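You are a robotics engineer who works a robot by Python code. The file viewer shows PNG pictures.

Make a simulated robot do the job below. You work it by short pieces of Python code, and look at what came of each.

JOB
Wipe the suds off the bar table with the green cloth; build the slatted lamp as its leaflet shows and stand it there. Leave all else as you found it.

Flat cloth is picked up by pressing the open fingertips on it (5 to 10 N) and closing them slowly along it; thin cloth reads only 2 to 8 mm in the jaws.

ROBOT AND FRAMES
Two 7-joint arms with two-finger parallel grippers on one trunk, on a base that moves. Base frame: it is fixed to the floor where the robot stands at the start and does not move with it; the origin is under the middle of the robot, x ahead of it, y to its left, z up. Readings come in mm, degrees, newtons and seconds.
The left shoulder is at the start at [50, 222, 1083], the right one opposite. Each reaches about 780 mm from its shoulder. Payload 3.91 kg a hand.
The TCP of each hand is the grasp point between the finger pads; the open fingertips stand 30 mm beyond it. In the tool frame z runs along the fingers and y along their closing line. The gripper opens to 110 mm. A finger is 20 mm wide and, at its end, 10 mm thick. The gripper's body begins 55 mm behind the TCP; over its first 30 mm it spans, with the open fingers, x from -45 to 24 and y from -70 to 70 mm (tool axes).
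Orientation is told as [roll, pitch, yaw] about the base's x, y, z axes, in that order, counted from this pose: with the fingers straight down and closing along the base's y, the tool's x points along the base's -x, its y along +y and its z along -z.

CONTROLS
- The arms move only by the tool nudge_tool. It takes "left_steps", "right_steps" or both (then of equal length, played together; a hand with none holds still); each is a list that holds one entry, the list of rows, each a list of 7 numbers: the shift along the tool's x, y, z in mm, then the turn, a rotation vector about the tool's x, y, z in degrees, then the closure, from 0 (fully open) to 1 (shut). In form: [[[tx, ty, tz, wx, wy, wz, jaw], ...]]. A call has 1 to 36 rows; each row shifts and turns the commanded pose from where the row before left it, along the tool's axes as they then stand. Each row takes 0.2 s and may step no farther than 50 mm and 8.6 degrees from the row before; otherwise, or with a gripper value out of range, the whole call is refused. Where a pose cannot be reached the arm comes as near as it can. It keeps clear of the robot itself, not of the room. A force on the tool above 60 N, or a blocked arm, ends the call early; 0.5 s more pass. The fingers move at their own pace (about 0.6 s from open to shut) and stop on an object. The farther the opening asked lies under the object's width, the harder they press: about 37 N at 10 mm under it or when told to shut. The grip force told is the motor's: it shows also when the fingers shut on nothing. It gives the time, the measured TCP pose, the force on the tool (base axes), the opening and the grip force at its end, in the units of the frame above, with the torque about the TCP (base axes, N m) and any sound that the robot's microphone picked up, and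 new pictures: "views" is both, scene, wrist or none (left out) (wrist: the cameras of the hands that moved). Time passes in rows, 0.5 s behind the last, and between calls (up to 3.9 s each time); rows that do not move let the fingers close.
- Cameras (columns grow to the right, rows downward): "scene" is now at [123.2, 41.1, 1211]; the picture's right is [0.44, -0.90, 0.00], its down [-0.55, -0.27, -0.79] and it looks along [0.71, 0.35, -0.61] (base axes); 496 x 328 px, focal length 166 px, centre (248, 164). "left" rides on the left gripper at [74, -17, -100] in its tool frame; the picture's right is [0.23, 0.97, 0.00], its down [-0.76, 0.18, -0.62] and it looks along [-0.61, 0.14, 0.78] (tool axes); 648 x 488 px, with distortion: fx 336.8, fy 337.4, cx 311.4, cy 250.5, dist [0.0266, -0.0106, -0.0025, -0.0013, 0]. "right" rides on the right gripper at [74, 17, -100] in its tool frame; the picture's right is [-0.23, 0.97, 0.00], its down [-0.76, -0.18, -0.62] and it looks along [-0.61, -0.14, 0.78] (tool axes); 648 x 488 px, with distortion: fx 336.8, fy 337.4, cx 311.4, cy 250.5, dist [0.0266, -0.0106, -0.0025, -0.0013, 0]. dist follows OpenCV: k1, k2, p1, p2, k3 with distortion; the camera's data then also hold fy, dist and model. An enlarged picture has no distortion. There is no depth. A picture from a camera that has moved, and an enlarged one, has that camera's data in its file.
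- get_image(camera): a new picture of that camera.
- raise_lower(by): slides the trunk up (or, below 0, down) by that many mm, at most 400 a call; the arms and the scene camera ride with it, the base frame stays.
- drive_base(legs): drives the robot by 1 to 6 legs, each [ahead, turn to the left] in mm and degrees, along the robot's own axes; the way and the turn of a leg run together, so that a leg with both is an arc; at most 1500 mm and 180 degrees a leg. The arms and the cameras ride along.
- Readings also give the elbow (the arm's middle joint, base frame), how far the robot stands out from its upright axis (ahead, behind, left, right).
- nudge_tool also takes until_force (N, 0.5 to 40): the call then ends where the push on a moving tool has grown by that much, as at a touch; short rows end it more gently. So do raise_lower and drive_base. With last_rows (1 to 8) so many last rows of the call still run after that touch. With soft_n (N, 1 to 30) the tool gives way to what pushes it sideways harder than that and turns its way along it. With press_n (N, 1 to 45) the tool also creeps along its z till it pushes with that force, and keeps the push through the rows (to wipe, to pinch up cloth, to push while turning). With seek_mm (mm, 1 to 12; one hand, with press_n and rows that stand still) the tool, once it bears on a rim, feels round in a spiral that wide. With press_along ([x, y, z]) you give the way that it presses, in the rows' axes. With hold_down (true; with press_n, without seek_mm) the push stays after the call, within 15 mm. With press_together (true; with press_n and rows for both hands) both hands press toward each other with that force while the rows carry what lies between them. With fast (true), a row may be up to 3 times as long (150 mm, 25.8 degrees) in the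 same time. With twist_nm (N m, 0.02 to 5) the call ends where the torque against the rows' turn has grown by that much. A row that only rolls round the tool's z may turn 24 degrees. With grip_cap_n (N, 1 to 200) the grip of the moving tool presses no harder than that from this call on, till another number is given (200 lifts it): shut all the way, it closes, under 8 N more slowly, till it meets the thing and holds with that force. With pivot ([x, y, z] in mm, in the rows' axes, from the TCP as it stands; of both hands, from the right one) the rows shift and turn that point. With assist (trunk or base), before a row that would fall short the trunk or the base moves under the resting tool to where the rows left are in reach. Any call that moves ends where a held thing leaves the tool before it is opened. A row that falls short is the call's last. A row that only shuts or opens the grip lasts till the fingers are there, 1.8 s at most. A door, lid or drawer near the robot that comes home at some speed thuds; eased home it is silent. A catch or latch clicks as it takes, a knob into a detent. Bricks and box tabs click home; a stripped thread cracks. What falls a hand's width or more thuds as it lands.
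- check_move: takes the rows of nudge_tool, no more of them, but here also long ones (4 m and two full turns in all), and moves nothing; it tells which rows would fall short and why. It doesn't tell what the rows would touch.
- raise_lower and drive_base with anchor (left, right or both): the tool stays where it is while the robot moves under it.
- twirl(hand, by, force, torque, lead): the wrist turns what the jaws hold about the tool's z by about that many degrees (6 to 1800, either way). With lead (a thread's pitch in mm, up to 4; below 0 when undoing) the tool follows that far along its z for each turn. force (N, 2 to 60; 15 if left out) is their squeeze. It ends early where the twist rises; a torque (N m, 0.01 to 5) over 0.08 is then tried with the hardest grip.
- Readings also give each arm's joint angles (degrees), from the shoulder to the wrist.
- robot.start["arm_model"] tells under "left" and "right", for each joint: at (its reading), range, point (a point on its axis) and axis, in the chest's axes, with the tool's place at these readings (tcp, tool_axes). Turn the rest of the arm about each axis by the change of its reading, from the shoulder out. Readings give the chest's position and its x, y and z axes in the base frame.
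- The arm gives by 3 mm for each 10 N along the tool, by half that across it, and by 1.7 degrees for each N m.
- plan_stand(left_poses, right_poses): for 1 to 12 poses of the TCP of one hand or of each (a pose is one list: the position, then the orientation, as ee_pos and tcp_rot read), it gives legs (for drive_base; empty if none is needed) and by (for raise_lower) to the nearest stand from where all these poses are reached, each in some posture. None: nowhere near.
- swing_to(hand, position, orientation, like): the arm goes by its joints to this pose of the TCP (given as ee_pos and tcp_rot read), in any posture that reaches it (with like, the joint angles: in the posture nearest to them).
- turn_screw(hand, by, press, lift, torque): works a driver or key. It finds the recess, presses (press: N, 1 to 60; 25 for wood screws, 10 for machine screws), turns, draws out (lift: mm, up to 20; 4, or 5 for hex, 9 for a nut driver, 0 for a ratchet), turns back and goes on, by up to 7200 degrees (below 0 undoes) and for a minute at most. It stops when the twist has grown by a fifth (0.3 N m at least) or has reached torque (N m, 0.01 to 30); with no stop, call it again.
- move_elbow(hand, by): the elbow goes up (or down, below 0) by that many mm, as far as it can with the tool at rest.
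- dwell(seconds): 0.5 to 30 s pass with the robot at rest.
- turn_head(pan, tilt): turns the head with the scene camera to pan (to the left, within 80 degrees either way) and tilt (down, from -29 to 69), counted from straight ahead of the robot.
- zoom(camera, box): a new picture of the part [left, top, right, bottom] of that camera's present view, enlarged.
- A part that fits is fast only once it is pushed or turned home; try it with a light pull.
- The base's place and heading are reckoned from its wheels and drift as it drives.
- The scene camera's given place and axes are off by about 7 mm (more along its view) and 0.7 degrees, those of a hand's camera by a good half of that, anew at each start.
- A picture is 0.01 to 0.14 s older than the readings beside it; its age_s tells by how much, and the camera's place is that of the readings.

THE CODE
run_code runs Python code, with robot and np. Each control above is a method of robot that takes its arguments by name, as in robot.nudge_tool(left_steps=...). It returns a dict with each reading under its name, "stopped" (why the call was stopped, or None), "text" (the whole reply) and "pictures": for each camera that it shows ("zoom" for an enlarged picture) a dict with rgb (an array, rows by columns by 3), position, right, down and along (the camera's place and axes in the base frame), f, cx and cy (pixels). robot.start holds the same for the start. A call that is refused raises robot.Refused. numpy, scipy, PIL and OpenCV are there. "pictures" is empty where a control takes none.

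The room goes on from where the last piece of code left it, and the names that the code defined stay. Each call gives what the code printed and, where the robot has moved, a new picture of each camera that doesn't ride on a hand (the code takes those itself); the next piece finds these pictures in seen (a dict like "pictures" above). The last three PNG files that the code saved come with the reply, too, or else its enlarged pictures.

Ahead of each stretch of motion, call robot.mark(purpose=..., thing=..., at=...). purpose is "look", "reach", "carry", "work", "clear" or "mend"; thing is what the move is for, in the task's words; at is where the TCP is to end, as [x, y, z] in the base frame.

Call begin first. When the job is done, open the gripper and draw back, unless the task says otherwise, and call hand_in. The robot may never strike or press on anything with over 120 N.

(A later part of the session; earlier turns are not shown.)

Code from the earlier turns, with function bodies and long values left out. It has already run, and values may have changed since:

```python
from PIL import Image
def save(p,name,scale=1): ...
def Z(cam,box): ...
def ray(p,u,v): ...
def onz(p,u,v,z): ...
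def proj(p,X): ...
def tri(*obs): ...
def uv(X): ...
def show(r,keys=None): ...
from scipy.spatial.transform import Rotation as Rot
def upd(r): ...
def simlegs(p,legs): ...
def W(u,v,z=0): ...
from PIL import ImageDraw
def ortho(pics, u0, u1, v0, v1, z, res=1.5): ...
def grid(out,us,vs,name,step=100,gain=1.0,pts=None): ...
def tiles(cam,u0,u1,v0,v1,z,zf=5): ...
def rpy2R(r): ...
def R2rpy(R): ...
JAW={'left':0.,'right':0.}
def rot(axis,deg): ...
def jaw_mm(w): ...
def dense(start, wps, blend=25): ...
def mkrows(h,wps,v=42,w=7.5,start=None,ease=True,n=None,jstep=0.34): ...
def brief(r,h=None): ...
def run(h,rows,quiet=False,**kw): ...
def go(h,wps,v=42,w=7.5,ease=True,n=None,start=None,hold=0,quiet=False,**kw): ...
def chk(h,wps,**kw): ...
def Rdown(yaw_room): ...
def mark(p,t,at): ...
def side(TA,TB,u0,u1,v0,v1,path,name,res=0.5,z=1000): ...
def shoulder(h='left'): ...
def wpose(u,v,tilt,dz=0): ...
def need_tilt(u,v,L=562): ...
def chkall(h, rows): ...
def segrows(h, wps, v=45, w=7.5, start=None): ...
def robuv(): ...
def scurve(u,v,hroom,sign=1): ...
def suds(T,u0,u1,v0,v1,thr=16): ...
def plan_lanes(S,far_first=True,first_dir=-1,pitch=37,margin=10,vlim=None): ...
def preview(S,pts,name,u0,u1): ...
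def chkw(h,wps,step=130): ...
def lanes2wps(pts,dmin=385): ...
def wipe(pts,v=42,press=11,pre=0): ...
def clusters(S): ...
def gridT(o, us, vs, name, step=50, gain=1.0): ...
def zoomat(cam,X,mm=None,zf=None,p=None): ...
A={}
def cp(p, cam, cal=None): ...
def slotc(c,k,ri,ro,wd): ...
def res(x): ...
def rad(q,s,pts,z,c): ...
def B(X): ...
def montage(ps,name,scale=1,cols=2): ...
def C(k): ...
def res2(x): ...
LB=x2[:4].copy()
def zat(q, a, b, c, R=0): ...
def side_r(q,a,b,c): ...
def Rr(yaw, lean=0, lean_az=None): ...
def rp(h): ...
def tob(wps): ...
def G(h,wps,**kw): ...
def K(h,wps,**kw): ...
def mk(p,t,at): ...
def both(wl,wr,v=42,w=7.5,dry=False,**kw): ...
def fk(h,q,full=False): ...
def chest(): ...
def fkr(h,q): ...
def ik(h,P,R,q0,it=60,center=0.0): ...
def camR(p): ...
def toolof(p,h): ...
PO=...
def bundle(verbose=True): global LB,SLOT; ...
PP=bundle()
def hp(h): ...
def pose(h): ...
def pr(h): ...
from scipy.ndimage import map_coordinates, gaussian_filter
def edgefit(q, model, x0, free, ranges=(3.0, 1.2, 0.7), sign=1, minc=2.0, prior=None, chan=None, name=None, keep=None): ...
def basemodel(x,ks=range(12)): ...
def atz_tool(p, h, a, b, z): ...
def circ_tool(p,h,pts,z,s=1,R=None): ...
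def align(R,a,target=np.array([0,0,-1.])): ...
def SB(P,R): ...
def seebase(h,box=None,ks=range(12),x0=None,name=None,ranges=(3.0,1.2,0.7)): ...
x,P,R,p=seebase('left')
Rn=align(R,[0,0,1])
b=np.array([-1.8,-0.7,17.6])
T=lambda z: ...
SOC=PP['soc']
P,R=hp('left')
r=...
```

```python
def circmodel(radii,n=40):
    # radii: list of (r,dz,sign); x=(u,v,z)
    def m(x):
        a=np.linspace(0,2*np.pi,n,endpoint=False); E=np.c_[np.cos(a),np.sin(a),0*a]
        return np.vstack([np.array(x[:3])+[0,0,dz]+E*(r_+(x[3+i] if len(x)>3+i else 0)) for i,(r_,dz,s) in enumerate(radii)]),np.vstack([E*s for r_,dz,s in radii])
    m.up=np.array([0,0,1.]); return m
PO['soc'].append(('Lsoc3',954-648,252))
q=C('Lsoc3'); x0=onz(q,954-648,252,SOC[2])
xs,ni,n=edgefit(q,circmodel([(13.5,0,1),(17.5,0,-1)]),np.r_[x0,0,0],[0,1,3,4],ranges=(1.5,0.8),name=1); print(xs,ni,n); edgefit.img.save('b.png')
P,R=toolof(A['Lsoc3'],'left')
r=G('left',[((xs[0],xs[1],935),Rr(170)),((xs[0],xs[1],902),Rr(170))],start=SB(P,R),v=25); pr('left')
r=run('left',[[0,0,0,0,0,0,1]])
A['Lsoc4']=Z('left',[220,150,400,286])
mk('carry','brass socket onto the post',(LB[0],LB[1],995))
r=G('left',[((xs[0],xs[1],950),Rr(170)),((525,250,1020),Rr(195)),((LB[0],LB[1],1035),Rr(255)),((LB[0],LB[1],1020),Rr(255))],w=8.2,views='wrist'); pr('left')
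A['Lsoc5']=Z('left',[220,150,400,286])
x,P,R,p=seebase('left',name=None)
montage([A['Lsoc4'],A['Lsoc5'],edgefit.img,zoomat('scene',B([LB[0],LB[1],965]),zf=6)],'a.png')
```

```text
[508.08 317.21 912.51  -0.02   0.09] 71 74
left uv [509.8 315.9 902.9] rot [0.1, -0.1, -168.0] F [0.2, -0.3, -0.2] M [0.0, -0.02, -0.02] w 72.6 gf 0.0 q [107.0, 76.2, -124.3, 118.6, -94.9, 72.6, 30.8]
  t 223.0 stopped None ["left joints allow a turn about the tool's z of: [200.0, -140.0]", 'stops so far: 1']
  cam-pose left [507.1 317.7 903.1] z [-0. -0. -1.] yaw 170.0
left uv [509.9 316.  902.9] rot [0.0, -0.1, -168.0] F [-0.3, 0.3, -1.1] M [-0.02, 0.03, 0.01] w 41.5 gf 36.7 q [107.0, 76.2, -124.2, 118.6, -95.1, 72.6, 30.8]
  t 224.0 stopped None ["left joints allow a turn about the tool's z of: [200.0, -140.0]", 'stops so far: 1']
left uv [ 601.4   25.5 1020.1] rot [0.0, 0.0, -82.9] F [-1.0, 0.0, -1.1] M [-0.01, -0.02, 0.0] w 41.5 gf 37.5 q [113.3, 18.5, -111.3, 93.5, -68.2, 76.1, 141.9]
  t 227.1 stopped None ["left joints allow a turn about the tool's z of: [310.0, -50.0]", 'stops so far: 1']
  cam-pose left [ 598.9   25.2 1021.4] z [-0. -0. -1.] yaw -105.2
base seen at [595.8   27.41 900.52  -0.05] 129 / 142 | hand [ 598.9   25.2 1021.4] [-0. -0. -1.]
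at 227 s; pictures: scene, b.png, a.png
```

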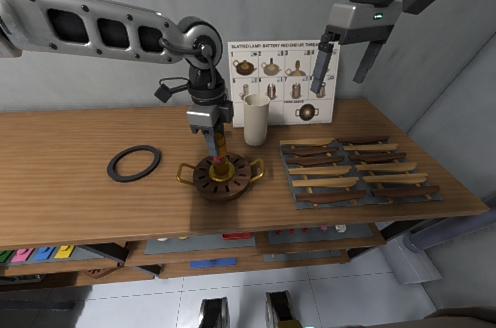

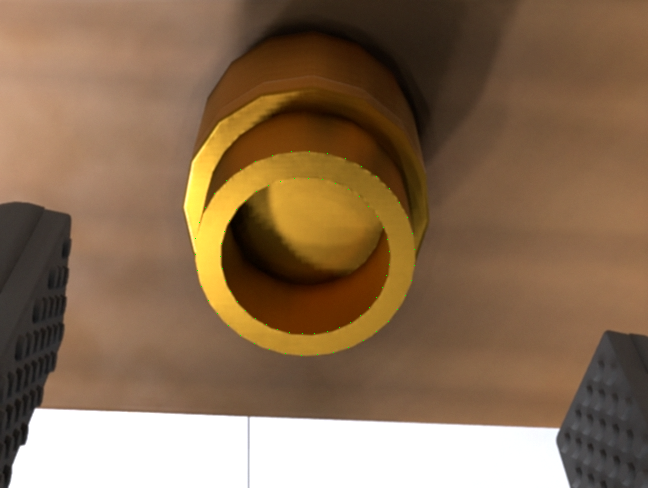

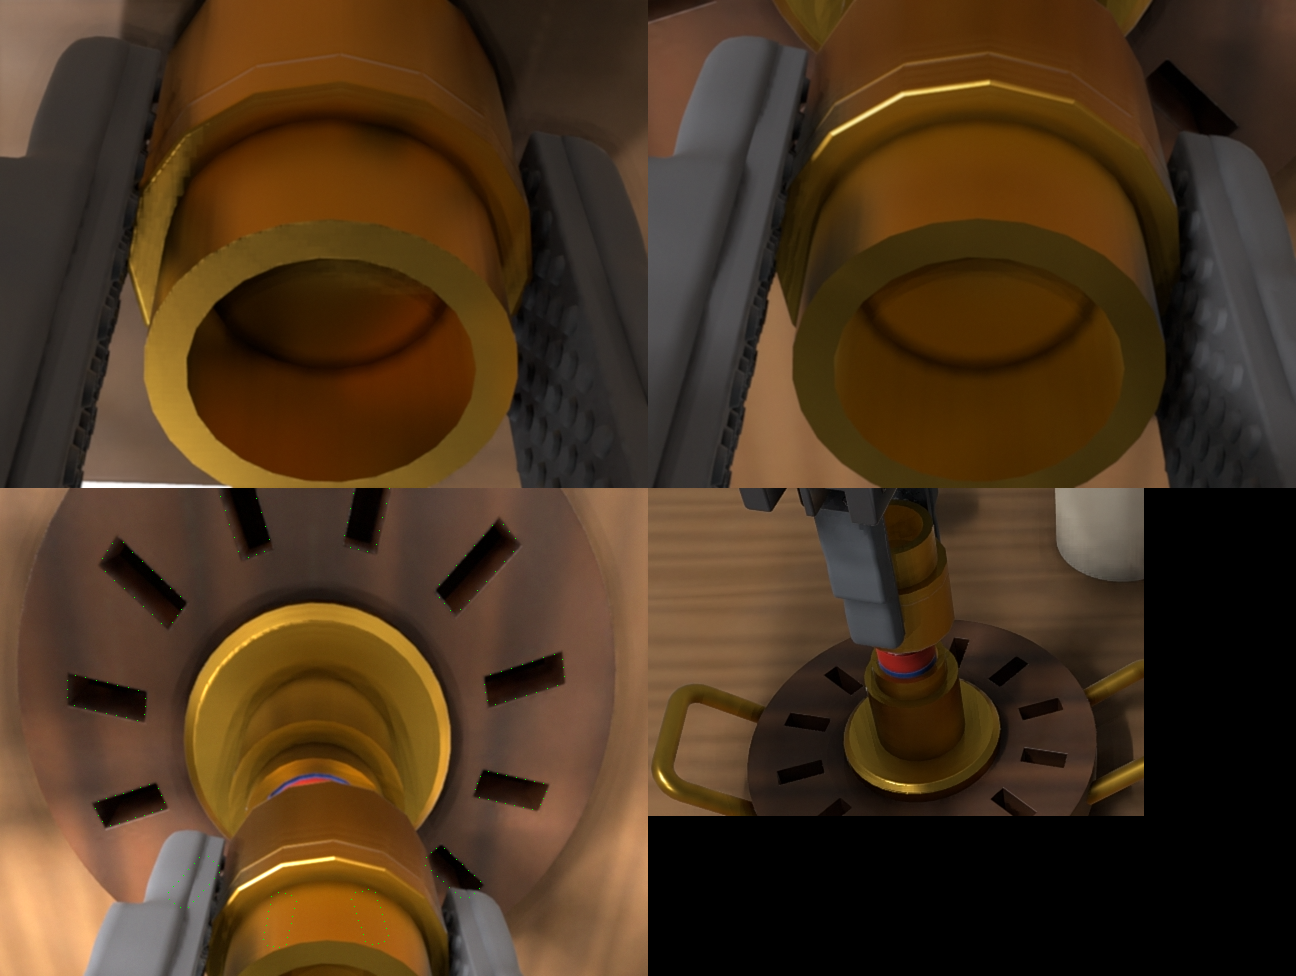

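```python
def tq(p,h):
    # the picture with its camera told in a tool-fixed frame turned upright (x,-y,-z) so that 'up' is +z
    q=cp(p,h); P,R=toolof(p,h); F=np.diag([1.,-1,-1])@R.T
    q['position']=F@(q['position']-P)
    for k in ('right','down','along'): q[k]=F@q[k]
    return q
FL=np.array([1,-1,-1.])
q=tq(A['Lsoc4'],'left'); x0=onz(q,331,362,9.5)
xs,ni,n=edgefit(q,circmodel([(13.5,0,1),(17.55,0,-1)],60),x0,[0,1,2],sign=0,ranges=(1.5,0.8,0.5),name=1); print('socket top in tool',xs*FL,ni,n); edgefit.img.save('b.png')
st=xs*FL
Rn=align(R,[0,0,1]); b=st+[0,0,46.5]; T=lambda z:np.array([x[0],x[1],z])-Rn@b
print('bottom now',P+R@b)
mk('carry','brass socket onto the post',T(950))
r=G('left',[(T(980),Rn),(T(940),Rn)],start=SB(P,R),v=4,w=0.8,ease=False,until_force=4,views='wrist'); P,R=pr('left'); print('bottom',P+R@b)
x,P,R,p=seebase('left'); print('bottom over the post top',(P+R@b)-[x[0],x[1],x[2]+59.3])
montage([r['pictures']['left'],zoomat('scene',B([LB[0],LB[1],965]),zf=6)],'a.png')
```

```text
socket top in tool [  0.27  -0.29 -10.39] 93 98
bottom now [598.6   25.47 985.33]
left uv [600.3  26.9 996.1] rot [-0.1, 0.1, -83.0] F [-0.4, 0.7, 1.3] M [0.01, 0.04, 0.03] w 41.5 gf 37.0 q [111.2, 18.6, -112.8, 94.7, -70.4, 73.7, 142.9]
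  t 229.2 stopped stopped in row 8 (left hand): the force on the tool changed by as much as was asked; the commanded pose now lies on the row's line, as far along as the tool got ["left joints allow a turn about the tool's z of: [310.0, -30.0]", 'stops so far: 1', "stopped in row 8 (left hand): the force on the tool changed by as much as was asked; the commanded pose now lies on the row's line, as far along as the tool got"]
  cam-pose left [596.5  25.5 995.7] z [-0.  0. -1.] yaw -105.2
bottom [596.16  25.92 959.6 ]
base seen at [595.51  26.33 898.36   0.12] 121 / 139 | hand [596.5  25.5 995.7] [-0.  0. -1.]
bottom over the post top [ 0.66 -0.42  1.94]
at 229 s; pictures: scene, b.png, a.png
```

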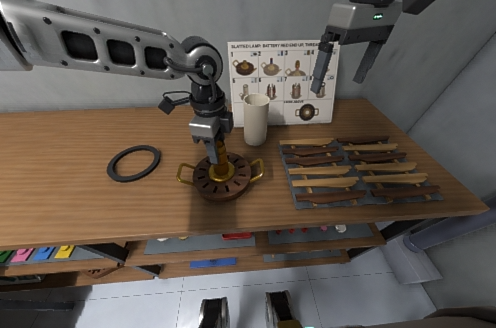

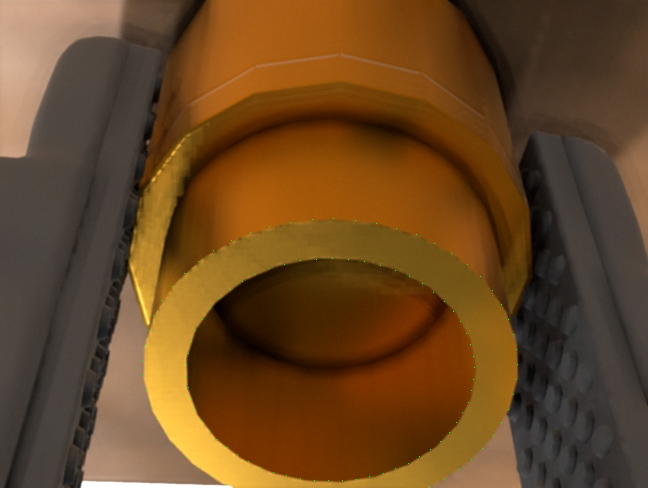

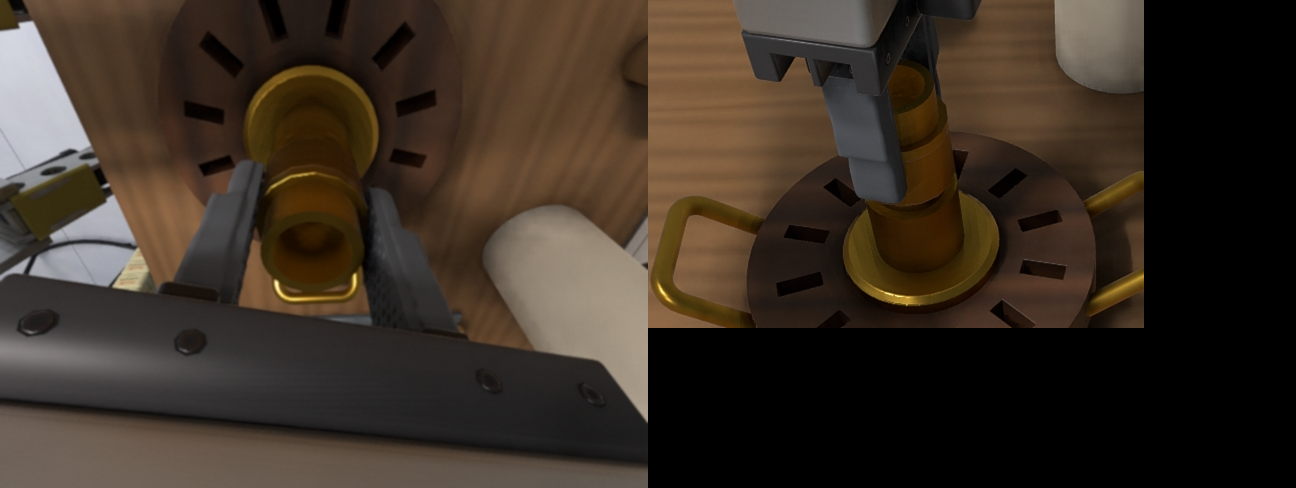

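```python
mk('work','screw the brass socket tight',(P[0],P[1],985))
d=R.T@np.array([-0.6,0.4,0])
rows=[[float(d[0]),float(d[1]),0,0,0,0,1],[0,0,0,0,0,0,1]]+[[0,0,0,0,0,15,1]]*20
r=run('left',rows,press_n=6,twist_nm=0.25,views='wrist')
x,P,R,p=seebase('left',ranges=(4,1.5,0.7)); print('bottom over the post top',(P+R@b)-[x[0],x[1],x[2]+59.3])
montage([r['pictures']['left'],zoomat('scene',B([LB[0],LB[1],965]),zf=6)],'a.png')
```

```text
left uv [598.7  25.9 993.8] rot [-0.1, 0.0, -22.8] F [-1.8, -0.2, 6.6] M [-0.08, 0.22, 0.03] w 41.5 gf 37.1 q [95.2, 22.1, -93.0, 95.0, -85.2, 88.5, -153.5]
  t 234.1 stopped None ["left joints allow a turn about the tool's z of: [10.0, -330.0]", 'stops so far: 1']
base seen at [597.01  25.76 899.52  -0.64] 144 / 152 | hand [598.   26.1 994.5] [-0. -0. -1.]
bottom over the post top [ 0.57  0.28 -0.48]
at 234 s; pictures: scene, a.png
```

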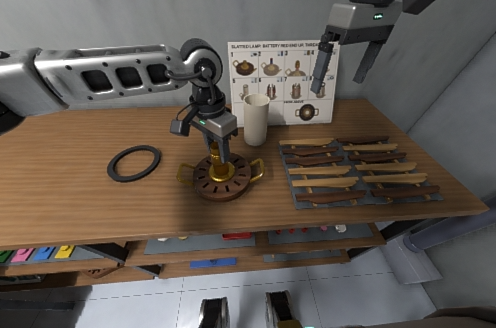

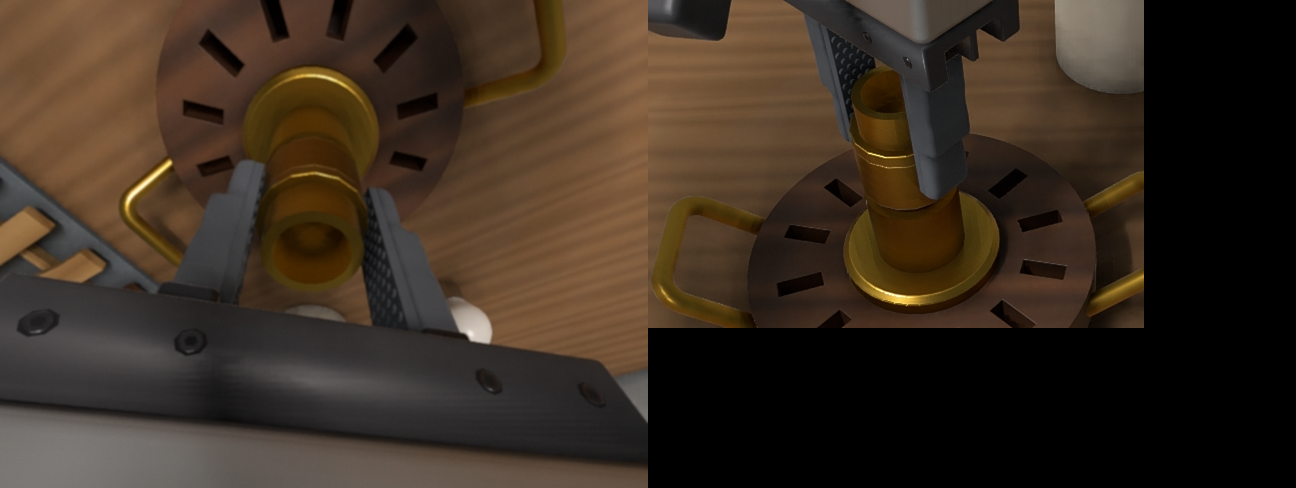

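```python
pS=zoomat('scene',B([LB[0],LB[1],955]),zf=12); q=cp(pS,'scene')
def overlay(q,curves,name,s=2):
    I=Image.fromarray(np.clip(q['rgb']*1.5,0,255).astype(np.uint8)).resize((int(q['rgb'].shape[1]*s),int(q['rgb'].shape[0]*s)),Image.LANCZOS); d=ImageDraw.Draw(I)
    for c in curves:
        for a,b_ in proj(q,c)*s: d.ellipse([a-1,b_-1,a+1,b_+1],fill=(0,255,0))
    if name: I.save(name)
    return I
def ring(c,r_,n=36):
    a=np.linspace(0,2*np.pi,n,endpoint=False); return np.array(c)+np.c_[np.cos(a),np.sin(a),0*a]*r_
xS,ni,n=edgefit(cp(zoomat('scene',B([LB[0],LB[1],920]),zf=6),'scene'),basemodel,LB,[0,1,3]); print(xS,ni,n)
overlay(q,[ring(xS[:3]+[0,0,59.3],21.3,24),ring(xS[:3]+[0,0,49],21.3,24)],'a.png')
save(zoomat('right',B([LB[0],LB[1],955]),zf=4),'b.png',1.5)
```

```text
[598.39  25.4  898.2    0.36] 160 204
at 234 s; pictures: a.png, b.png
```

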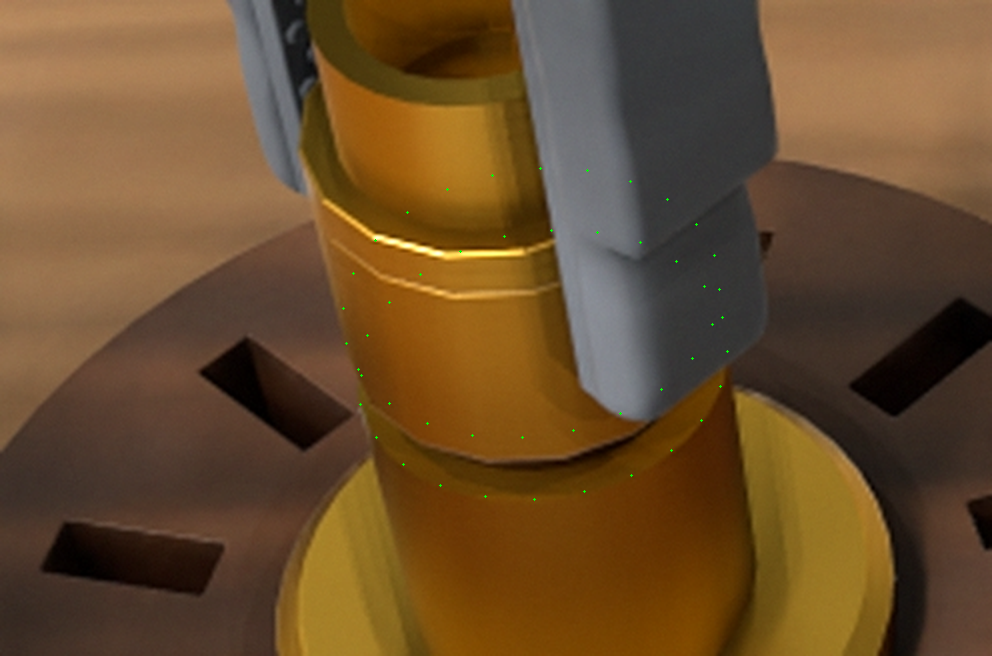

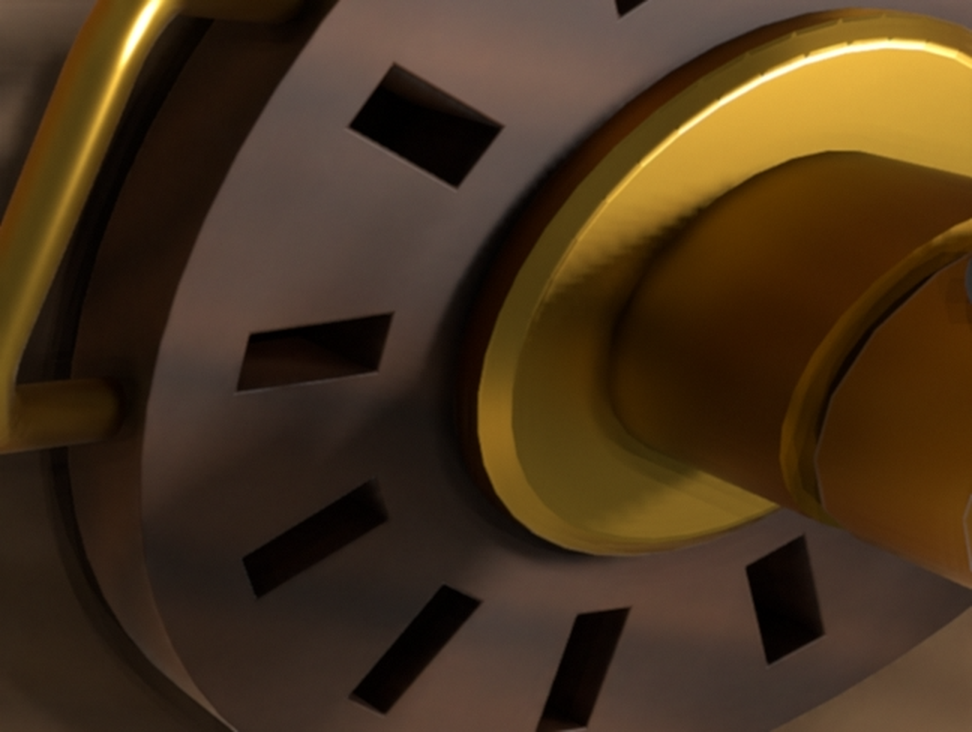

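```python
r=upd(robot.twirl(hand='left',by=1100,force=25,torque=0.3,lead=3)); brief(r,'left'); pr('left')
pS=zoomat('scene',B([LB[0],LB[1],955]),zf=12); q=cp(pS,'scene')
xS,ni,n=edgefit(cp(zoomat('scene',B([LB[0],LB[1],920]),zf=6),'scene'),basemodel,LB,[0,1,3],name=1); print(xS,ni,n); edgefit.img.save('c.png')
overlay(q,[ring(xS[:3]+[0,0,49],21.3,24)],'a.png')
save(zoomat('right',B([LB[0],LB[1],955]),zf=4),'b.png',1.5)
```

```text
left uv [598.9  25.4 987.1] rot [-0.5, 0.1, 152.4] F [-0.6, -0.2, 0.3] M [-0.02, -0.03, -0.02] w 63.1 gf 0.2 q [86.0, 21.5, -82.7, 95.1, -93.7, 96.3, 22.2]
  t 297.6 stopped the twist at the wrist rose to the torque asked for ['stops so far: 1', 'fingers rolled: 764.0', 'strokes: 7', 'stopped: the twist at the wrist rose to the torque asked for']
  cam-pose left [595.3  26.8 986.9] z [ 0.01  0.01 -1.  ] yaw 130.2
[598.33  25.38 898.2   -1.41] 164 200
at 298 s; pictures: scene, c.png, a.png, b.png
```

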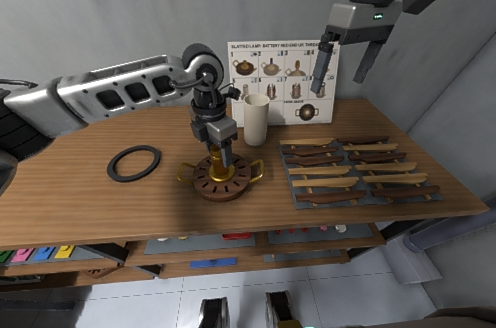

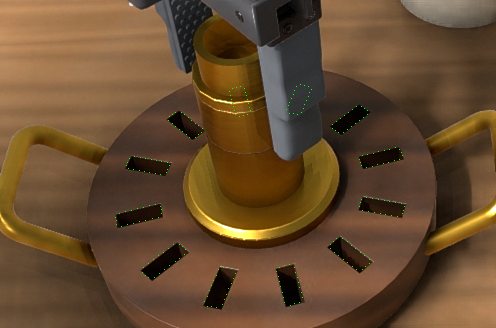

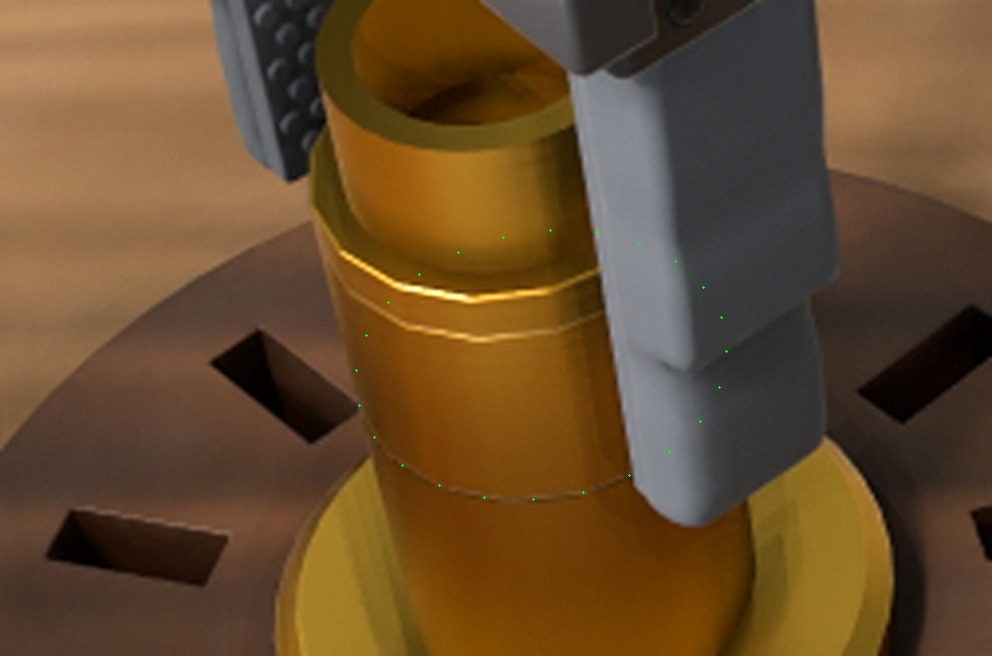

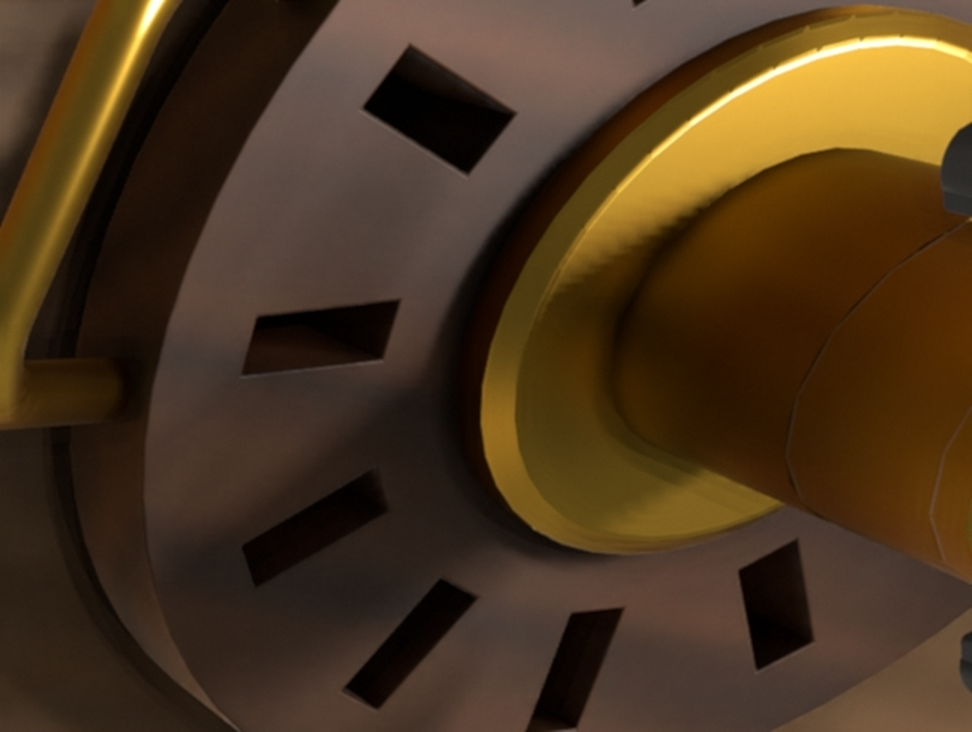

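```python
LB[3]=-1.4; JAW['left']=jaw_mm(63)
BULB=PP['bulb']; P,R=hp('left'); Rb=Rr(166,-13)
wps=[((P[0],P[1],1040),Rr(135),jaw_mm(66)),((700,45,1040),Rr(155,-6),jaw_mm(72)),(BULB-Rb[:,2]*75,Rb)]
K('left',wps+[(BULB-Rb[:,2]*12,Rb)])
mk('clear','brass socket',(P[0],P[1],1040)); mk('reach','bulb',BULB-Rb[:,2]*12)
r=G('left',wps,views='wrist'); pr('left')
A['Lbul']=zoomat('left',B(BULB-[0,0,10]),zf=3); A['Sbul2']=zoomat('scene',B(BULB),zf=6); A['Rbul2']=robot.get_image(camera='right')['pictures']['right']
montage([r['pictures']['left'],A['Lbul'],A['Sbul2'],A['Rbul2']],'a.png')
```

```text
9 rows: every row is in reach
left uv [784.6  55.6 989.7] rot [0.0, 13.1, -172.0] F [-0.4, 0.0, -0.1] M [0.01, -0.02, -0.01] w 72.1 gf 0.1 q [87.7, 9.1, -81.9, 48.9, -102.3, 82.3, 24.3]
  t 299.7 stopped None ["left joints allow a turn about the tool's z of: [190.0, -150.0]", 'stops so far: 1']
  cam-pose left [782.   54.9 989.7] z [ 0.22 -0.05 -0.97] yaw 165.8
at 300 s; pictures: scene, a.png
```

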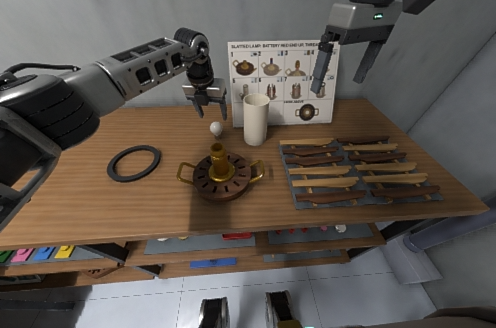

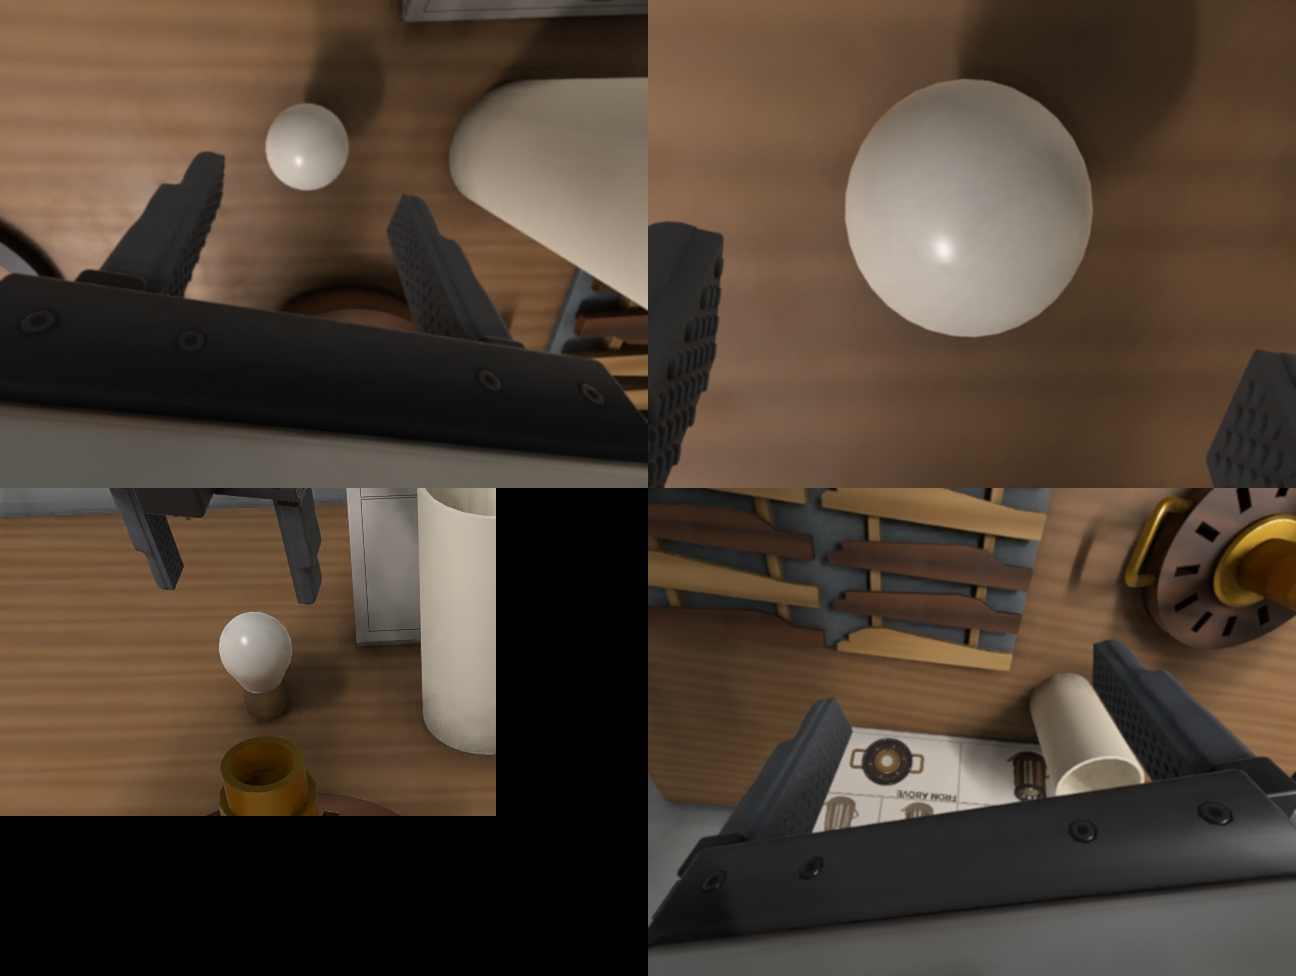

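```python
def sphere_dir(q,pts):
    D=np.array([ray(q,a,b)[1] for a,b in pts]); c=np.linalg.lstsq(D,np.ones(len(D)),rcond=None)[0]; n=np.linalg.norm(c)
    return c/n,np.sqrt(1-1/n**2)
def outline_white(p,c0,rad):
    im=p['rgb'].astype(float); g=gaussian_filter(im[...,2]/(im[...,0]+1),1.0); pts=[]
    for a in np.linspace(0,2*np.pi,36,endpoint=False):
        s=np.linspace(rad*0.8,rad*1.2,120); X=c0[0]+s*np.cos(a);Y=c0[1]+s*np.sin(a)
        v=map_coordinates(g,[Y-.5,X-.5],order=1); i=np.argmin(v[4:]-v[:-4])+2; pts.append((X[i],Y[i]))
    return pts
q=C('Lbul'); d,sa=sphere_dir(q,outline_white(A['Lbul'],(321,208),126))
cc=proj(q,q['position']+d*100)
X,e=tri((q,*cc),(C('Sbul2'),255.5,648-488)); print(X,e,'radius',np.linalg.norm(X-q['position'])*sa)
Rs=np.linalg.norm(X-q['position'])*sa
Xb=q['position']+d*np.linalg.norm(X-q['position'])
print('cap',side_r(C('Sbul2'),245,705-488,X),side_r(C('Sbul2'),287,700-488,X),'bottom',zat(C('Sbul2'),267,720-488,X,12.5),'cap top',zat(C('Sbul2'),262,693-488,X,12.5))
P,R=toolof(A['Lbul'],'left')
r=G('left',[(Xb-Rb[:,2]*40,Rb),(Xb-Rb[:,2]*10,Rb)],start=SB(P,R),v=25); pr('left')
r=run('left',[[0,0,0,0,0,0,1]],grip_cap_n=15,views='wrist')
A['Lbul2']=Z('left',[220,140,400,276]); montage([A['Lbul2'],zoomat('scene',B(BULB),zf=6)],'a.png')
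```

```text
[800.89  52.88 911.53] [0.4, 0.4] radius 22.360358041583172
cap 12.5 -14.7 bottom 864.3 cap top 886.3
left uv [801.3  55.1 922.4] rot [-0.1, 13.2, -172.0] F [0.0, -0.2, 0.1] M [0.0, -0.01, 0.01] w 72.1 gf 0.1 q [81.8, 3.5, -83.5, 36.4, -103.7, 74.4, 18.0]
  t 300.8 stopped None ["left joints allow a turn about the tool's z of: [190.0, -150.0]", 'stops so far: 1']
  cam-pose left [798.   54.5 920.5] z [ 0.22 -0.05 -0.97] yaw 165.7
left uv [801.2  54.9 922.4] rot [-0.1, 13.2, -172.0] F [0.4, 0.0, 0.4] M [0.01, 0.0, 0.04] w 42.8 gf 14.2 q [81.8, 3.5, -83.5, 36.5, -103.8, 74.4, 18.1]
  t 302.7 stopped None ["left joints allow a turn about the tool's z of: [190.0, -150.0]", 'stops so far: 1']
at 303 s; pictures: scene, a.png
```

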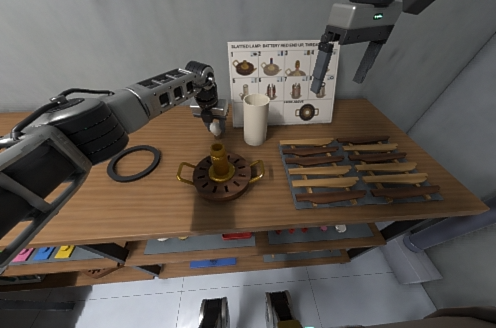

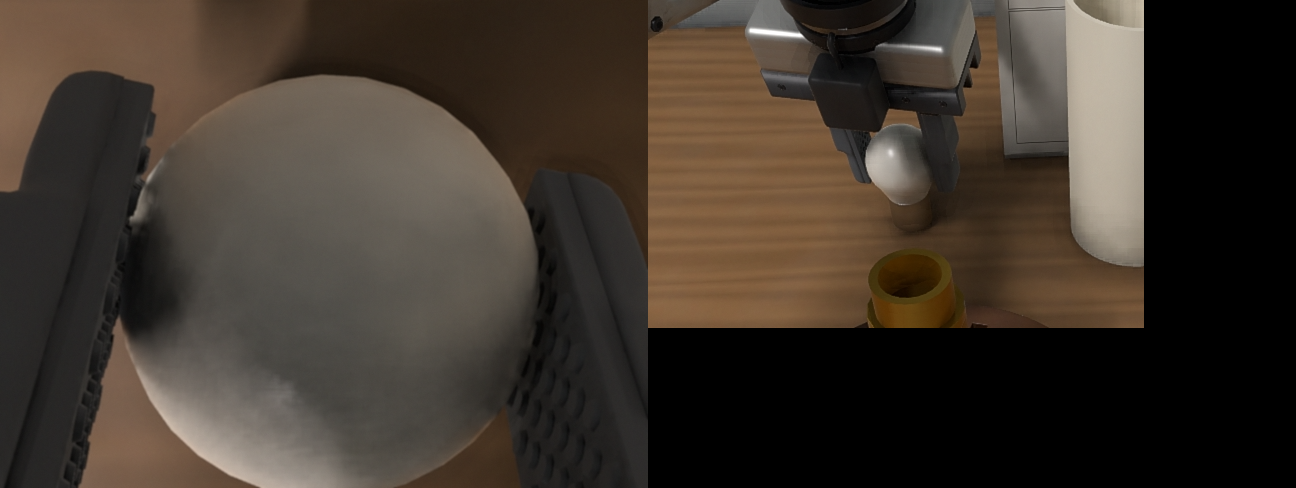

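```python
p=A['Lbul2']; q=cp(p,'left'); P,R=toolof(p,'left')
pts=[(325,74),(240,93),(175,143),(135,355),(185,437),(460,456),(500,415),(420,94),(490,148),(520,195)]
d,sa=sphere_dir(q,pts); cb=R.T@(q['position']+d*Rs/sa-P); ab=R.T@np.array([0,0,-1.]); print('bulb centre in tool',cb,'axis',ab)
Rc=rot([0,0,1],85)@R
bb=cb+ab*47; T=lambda z,Rx:np.array([597.5,26,z])-Rx@bb
mk('carry','bulb into the socket',T(990,Rc))
wps=[(P+[-4,0,60],R),((730,45,1065),rot([0,0,1],30)@R),(T(1020,Rc),Rc),(T(1005,Rc),Rc)]
K('left',wps)
r=G('left',wps,w=8.2,views='wrist'); pr('left')
x,P,R,p=seebase('left',box=[150,0,470,241],ranges=(4,1.5,0.7))
A['Lbul3']=Z('left',[220,100,400,236]); A['Sbul3']=zoomat('scene',B([598,25,1010]),zf=8); A['Rbul3']=zoomat('right',B([598,25,1010]),zf=4)
montage([edgefit.img,A['Lbul3'],A['Sbul3'],A['Rbul3']],'a.png')
```

```text
bulb centre in tool [ 0.2  -0.12 10.85] axis [-0.23  0.    0.97]
15 rows: every row is in reach
left uv [ 601.1   22.1 1064.2] rot [-0.4, 13.0, -86.6] F [0.0, -0.1, -0.8] M [-0.01, 0.02, 0.01] w 42.8 gf 14.5 q [108.0, 13.8, -96.7, 89.6, -79.9, 98.8, 144.0]
  t 305.9 stopped None ["left joints allow a turn about the tool's z of: [310.0, -30.0]", 'stops so far: 1']
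  cam-pose left [ 600.3   21.  1063.9] z [ 0.07  0.22 -0.97] yaw -108.9
base seen at [596.42  24.96 899.42  -1.47] 111 / 136 | hand [ 600.3   21.  1063.9] [ 0.07  0.22 -0.97]
at 306 s; pictures: scene, a.png
```

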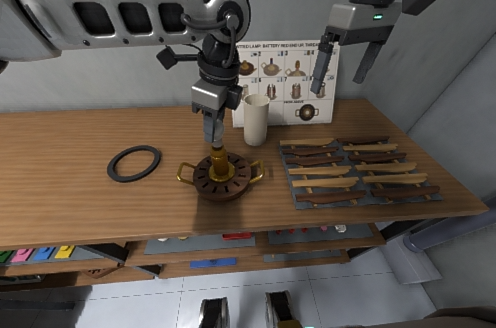

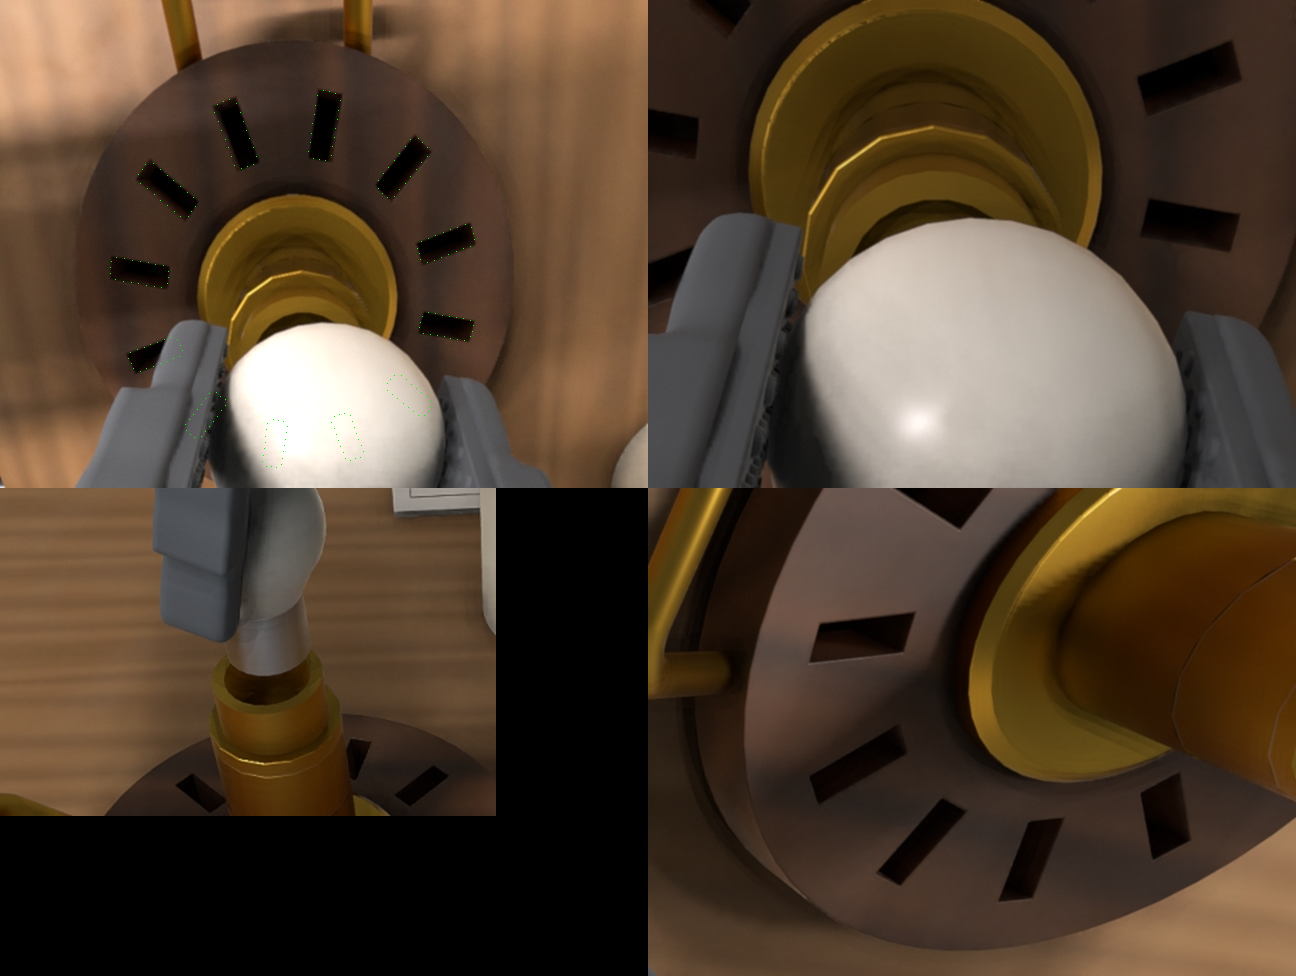

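```python
xS,ni,n=edgefit(cp(zoomat('scene',B([LB[0],LB[1],920]),zf=6),'scene'),basemodel,LB,[0,1,3]); print(xS,ni,n)
rel=P+R@bb-x[:3]; print('cap bottom rel. base',rel,'axis',R@ab)
q=cp(zoomat('scene',B([598,25,1015]),zf=12),'scene')
overlay(q,[ring(xS[:3]+[0,0,97],17.5,24),ring(xS[:3]+rel,13,24),ring(xS[:3]+rel-R@ab*21,13,24)],'a.png')
```

```text
[598.41  25.34 898.2   -1.4 ] 175 212
cap bottom rel. base [  4.29  -1.39 106.93] axis [-0.01 -0.   -1.  ]
at 306 s; pictures: a.png
```

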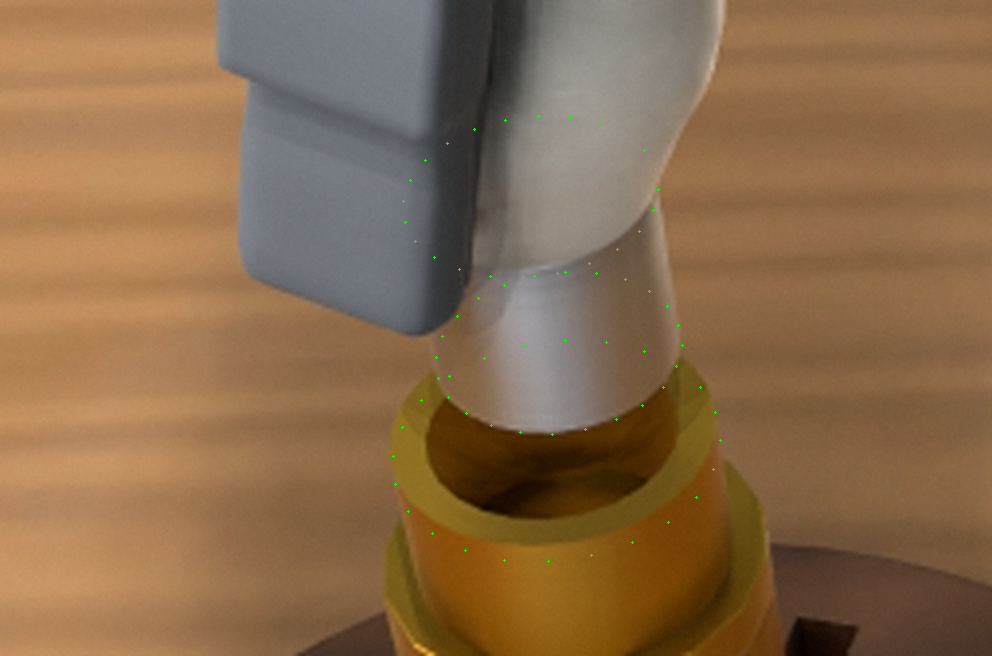

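```python
Rn=align(R,ab); T=lambda dz:np.array([x[0],x[1],x[2]+dz])-Rn@bb
r=G('left',[(T(104),Rn),(T(85),Rn)],start=SB(P,R),v=3,w=0.8,ease=False,until_force=3); 
x,P,R,p=seebase('left',box=[150,0,470,241],ranges=(4,1.5,0.7)); rel=P+R@bb-x[:3]; print('cap bottom rel. base',rel,'axis',R@ab)
q=cp(zoomat('scene',B([598,25,1015]),zf=12),'scene')
overlay(q,[ring(xS[:3]+[0,0,99.5],17.5,24),ring(xS[:3]+rel-R@ab*21,13,24)],'a.png')
```

```text
left uv [ 598.   24. 1056.] rot [-0.3, 13.1, -86.9] F [0.4, 0.3, 0.1] M [-0.01, -0.03, 0.01] w 42.8 gf 13.7 q [107.3, 14.3, -97.1, 91.4, -80.6, 98.0, 145.1]
  t 307.7 stopped stopped in row 6 (left hand): the force on the tool changed by as much as was asked; the commanded pose now lies on the row's line, as far along as the tool got ["left joints allow a turn about the tool's z of: [310.0, -30.0]", 'stops so far: 1', "stopped in row 6 (left hand): the force on the tool changed by as much as was asked; the commanded pose now lies on the row's line, as far along as the tool got"]
base seen at [595.65  25.38 899.37  -1.53] 113 / 140 | hand [ 594.9   22.7 1055.6] [ 0.07  0.22 -0.97]
cap bottom rel. base [-0.1  -0.14 98.66] axis [-0.  0. -1.]
at 308 s; pictures: scene, a.png
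```

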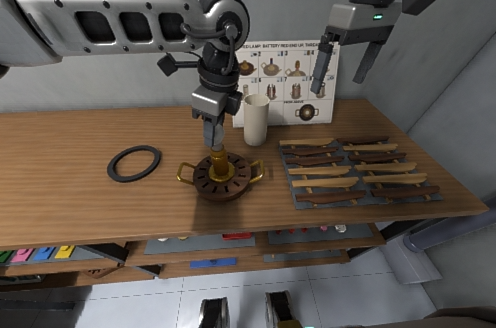

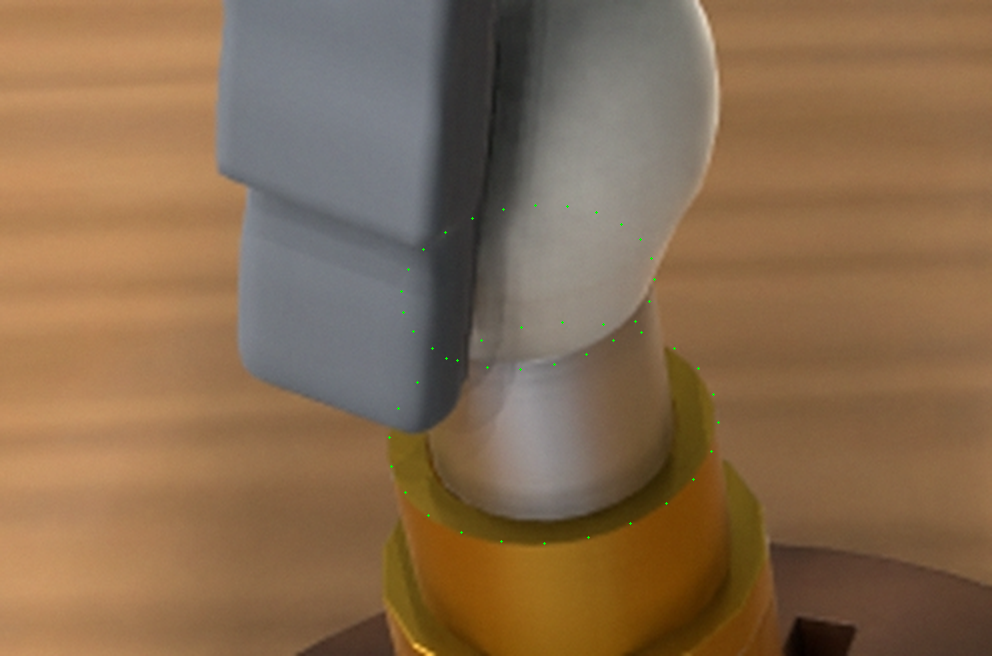

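```python
mk('work','screw the bulb tight',P-[0,0,3])
Rrow=Rot.from_rotvec(np.radians(ab*8.4)).as_matrix(); sh=bb-Rrow@bb
rows=[[0,0,0,0,0,0,1]]+[[*map(float,sh),*map(float,ab*8.4),1]]*33
print(robot.check_move(left_steps=[rows])['text'][:300])
r=run('left',rows,press_n=5,press_along=[float(a) for a in ab],twist_nm=0.15)
x,P,R,p=seebase('left',box=[150,0,470,241],ranges=(4,1.5,0.7)); rel=P+R@bb-x[:3]; print('cap bottom rel. base',rel,'axis',R@ab)
q=cp(zoomat('scene',B([598,25,1015]),zf=12),'scene')
overlay(q,[ring(xS[:3]+[0,0,99.5],17.5,24),ring(xS[:3]+rel-R@ab*21,13,24)],'a.png')
```

```text
every row is in reach
left uv [ 601.1   25.3 1046.6] rot [-0.5, 13.0, -4.6] F [0.4, -0.5, 4.7] M [-0.15, 0.01, 0.03] w 42.8 gf 13.9 q [93.0, 14.3, -81.8, 79.8, -79.7, 109.1, -139.9]
  t 314.9 stopped None ["left joints allow a turn about the tool's z of: [30.0, -340.0]", 'stops so far: 1']
base seen at [597.52  24.49 899.43  -3.04] 130 / 146 | hand [ 600.    24.4 1045.5] [-0.21  0.09 -0.97]
cap bottom rel. base [-0.05  0.59 88.52] axis [-0.   -0.01 -1.  ]
at 315 s; pictures: scene, a.png
```

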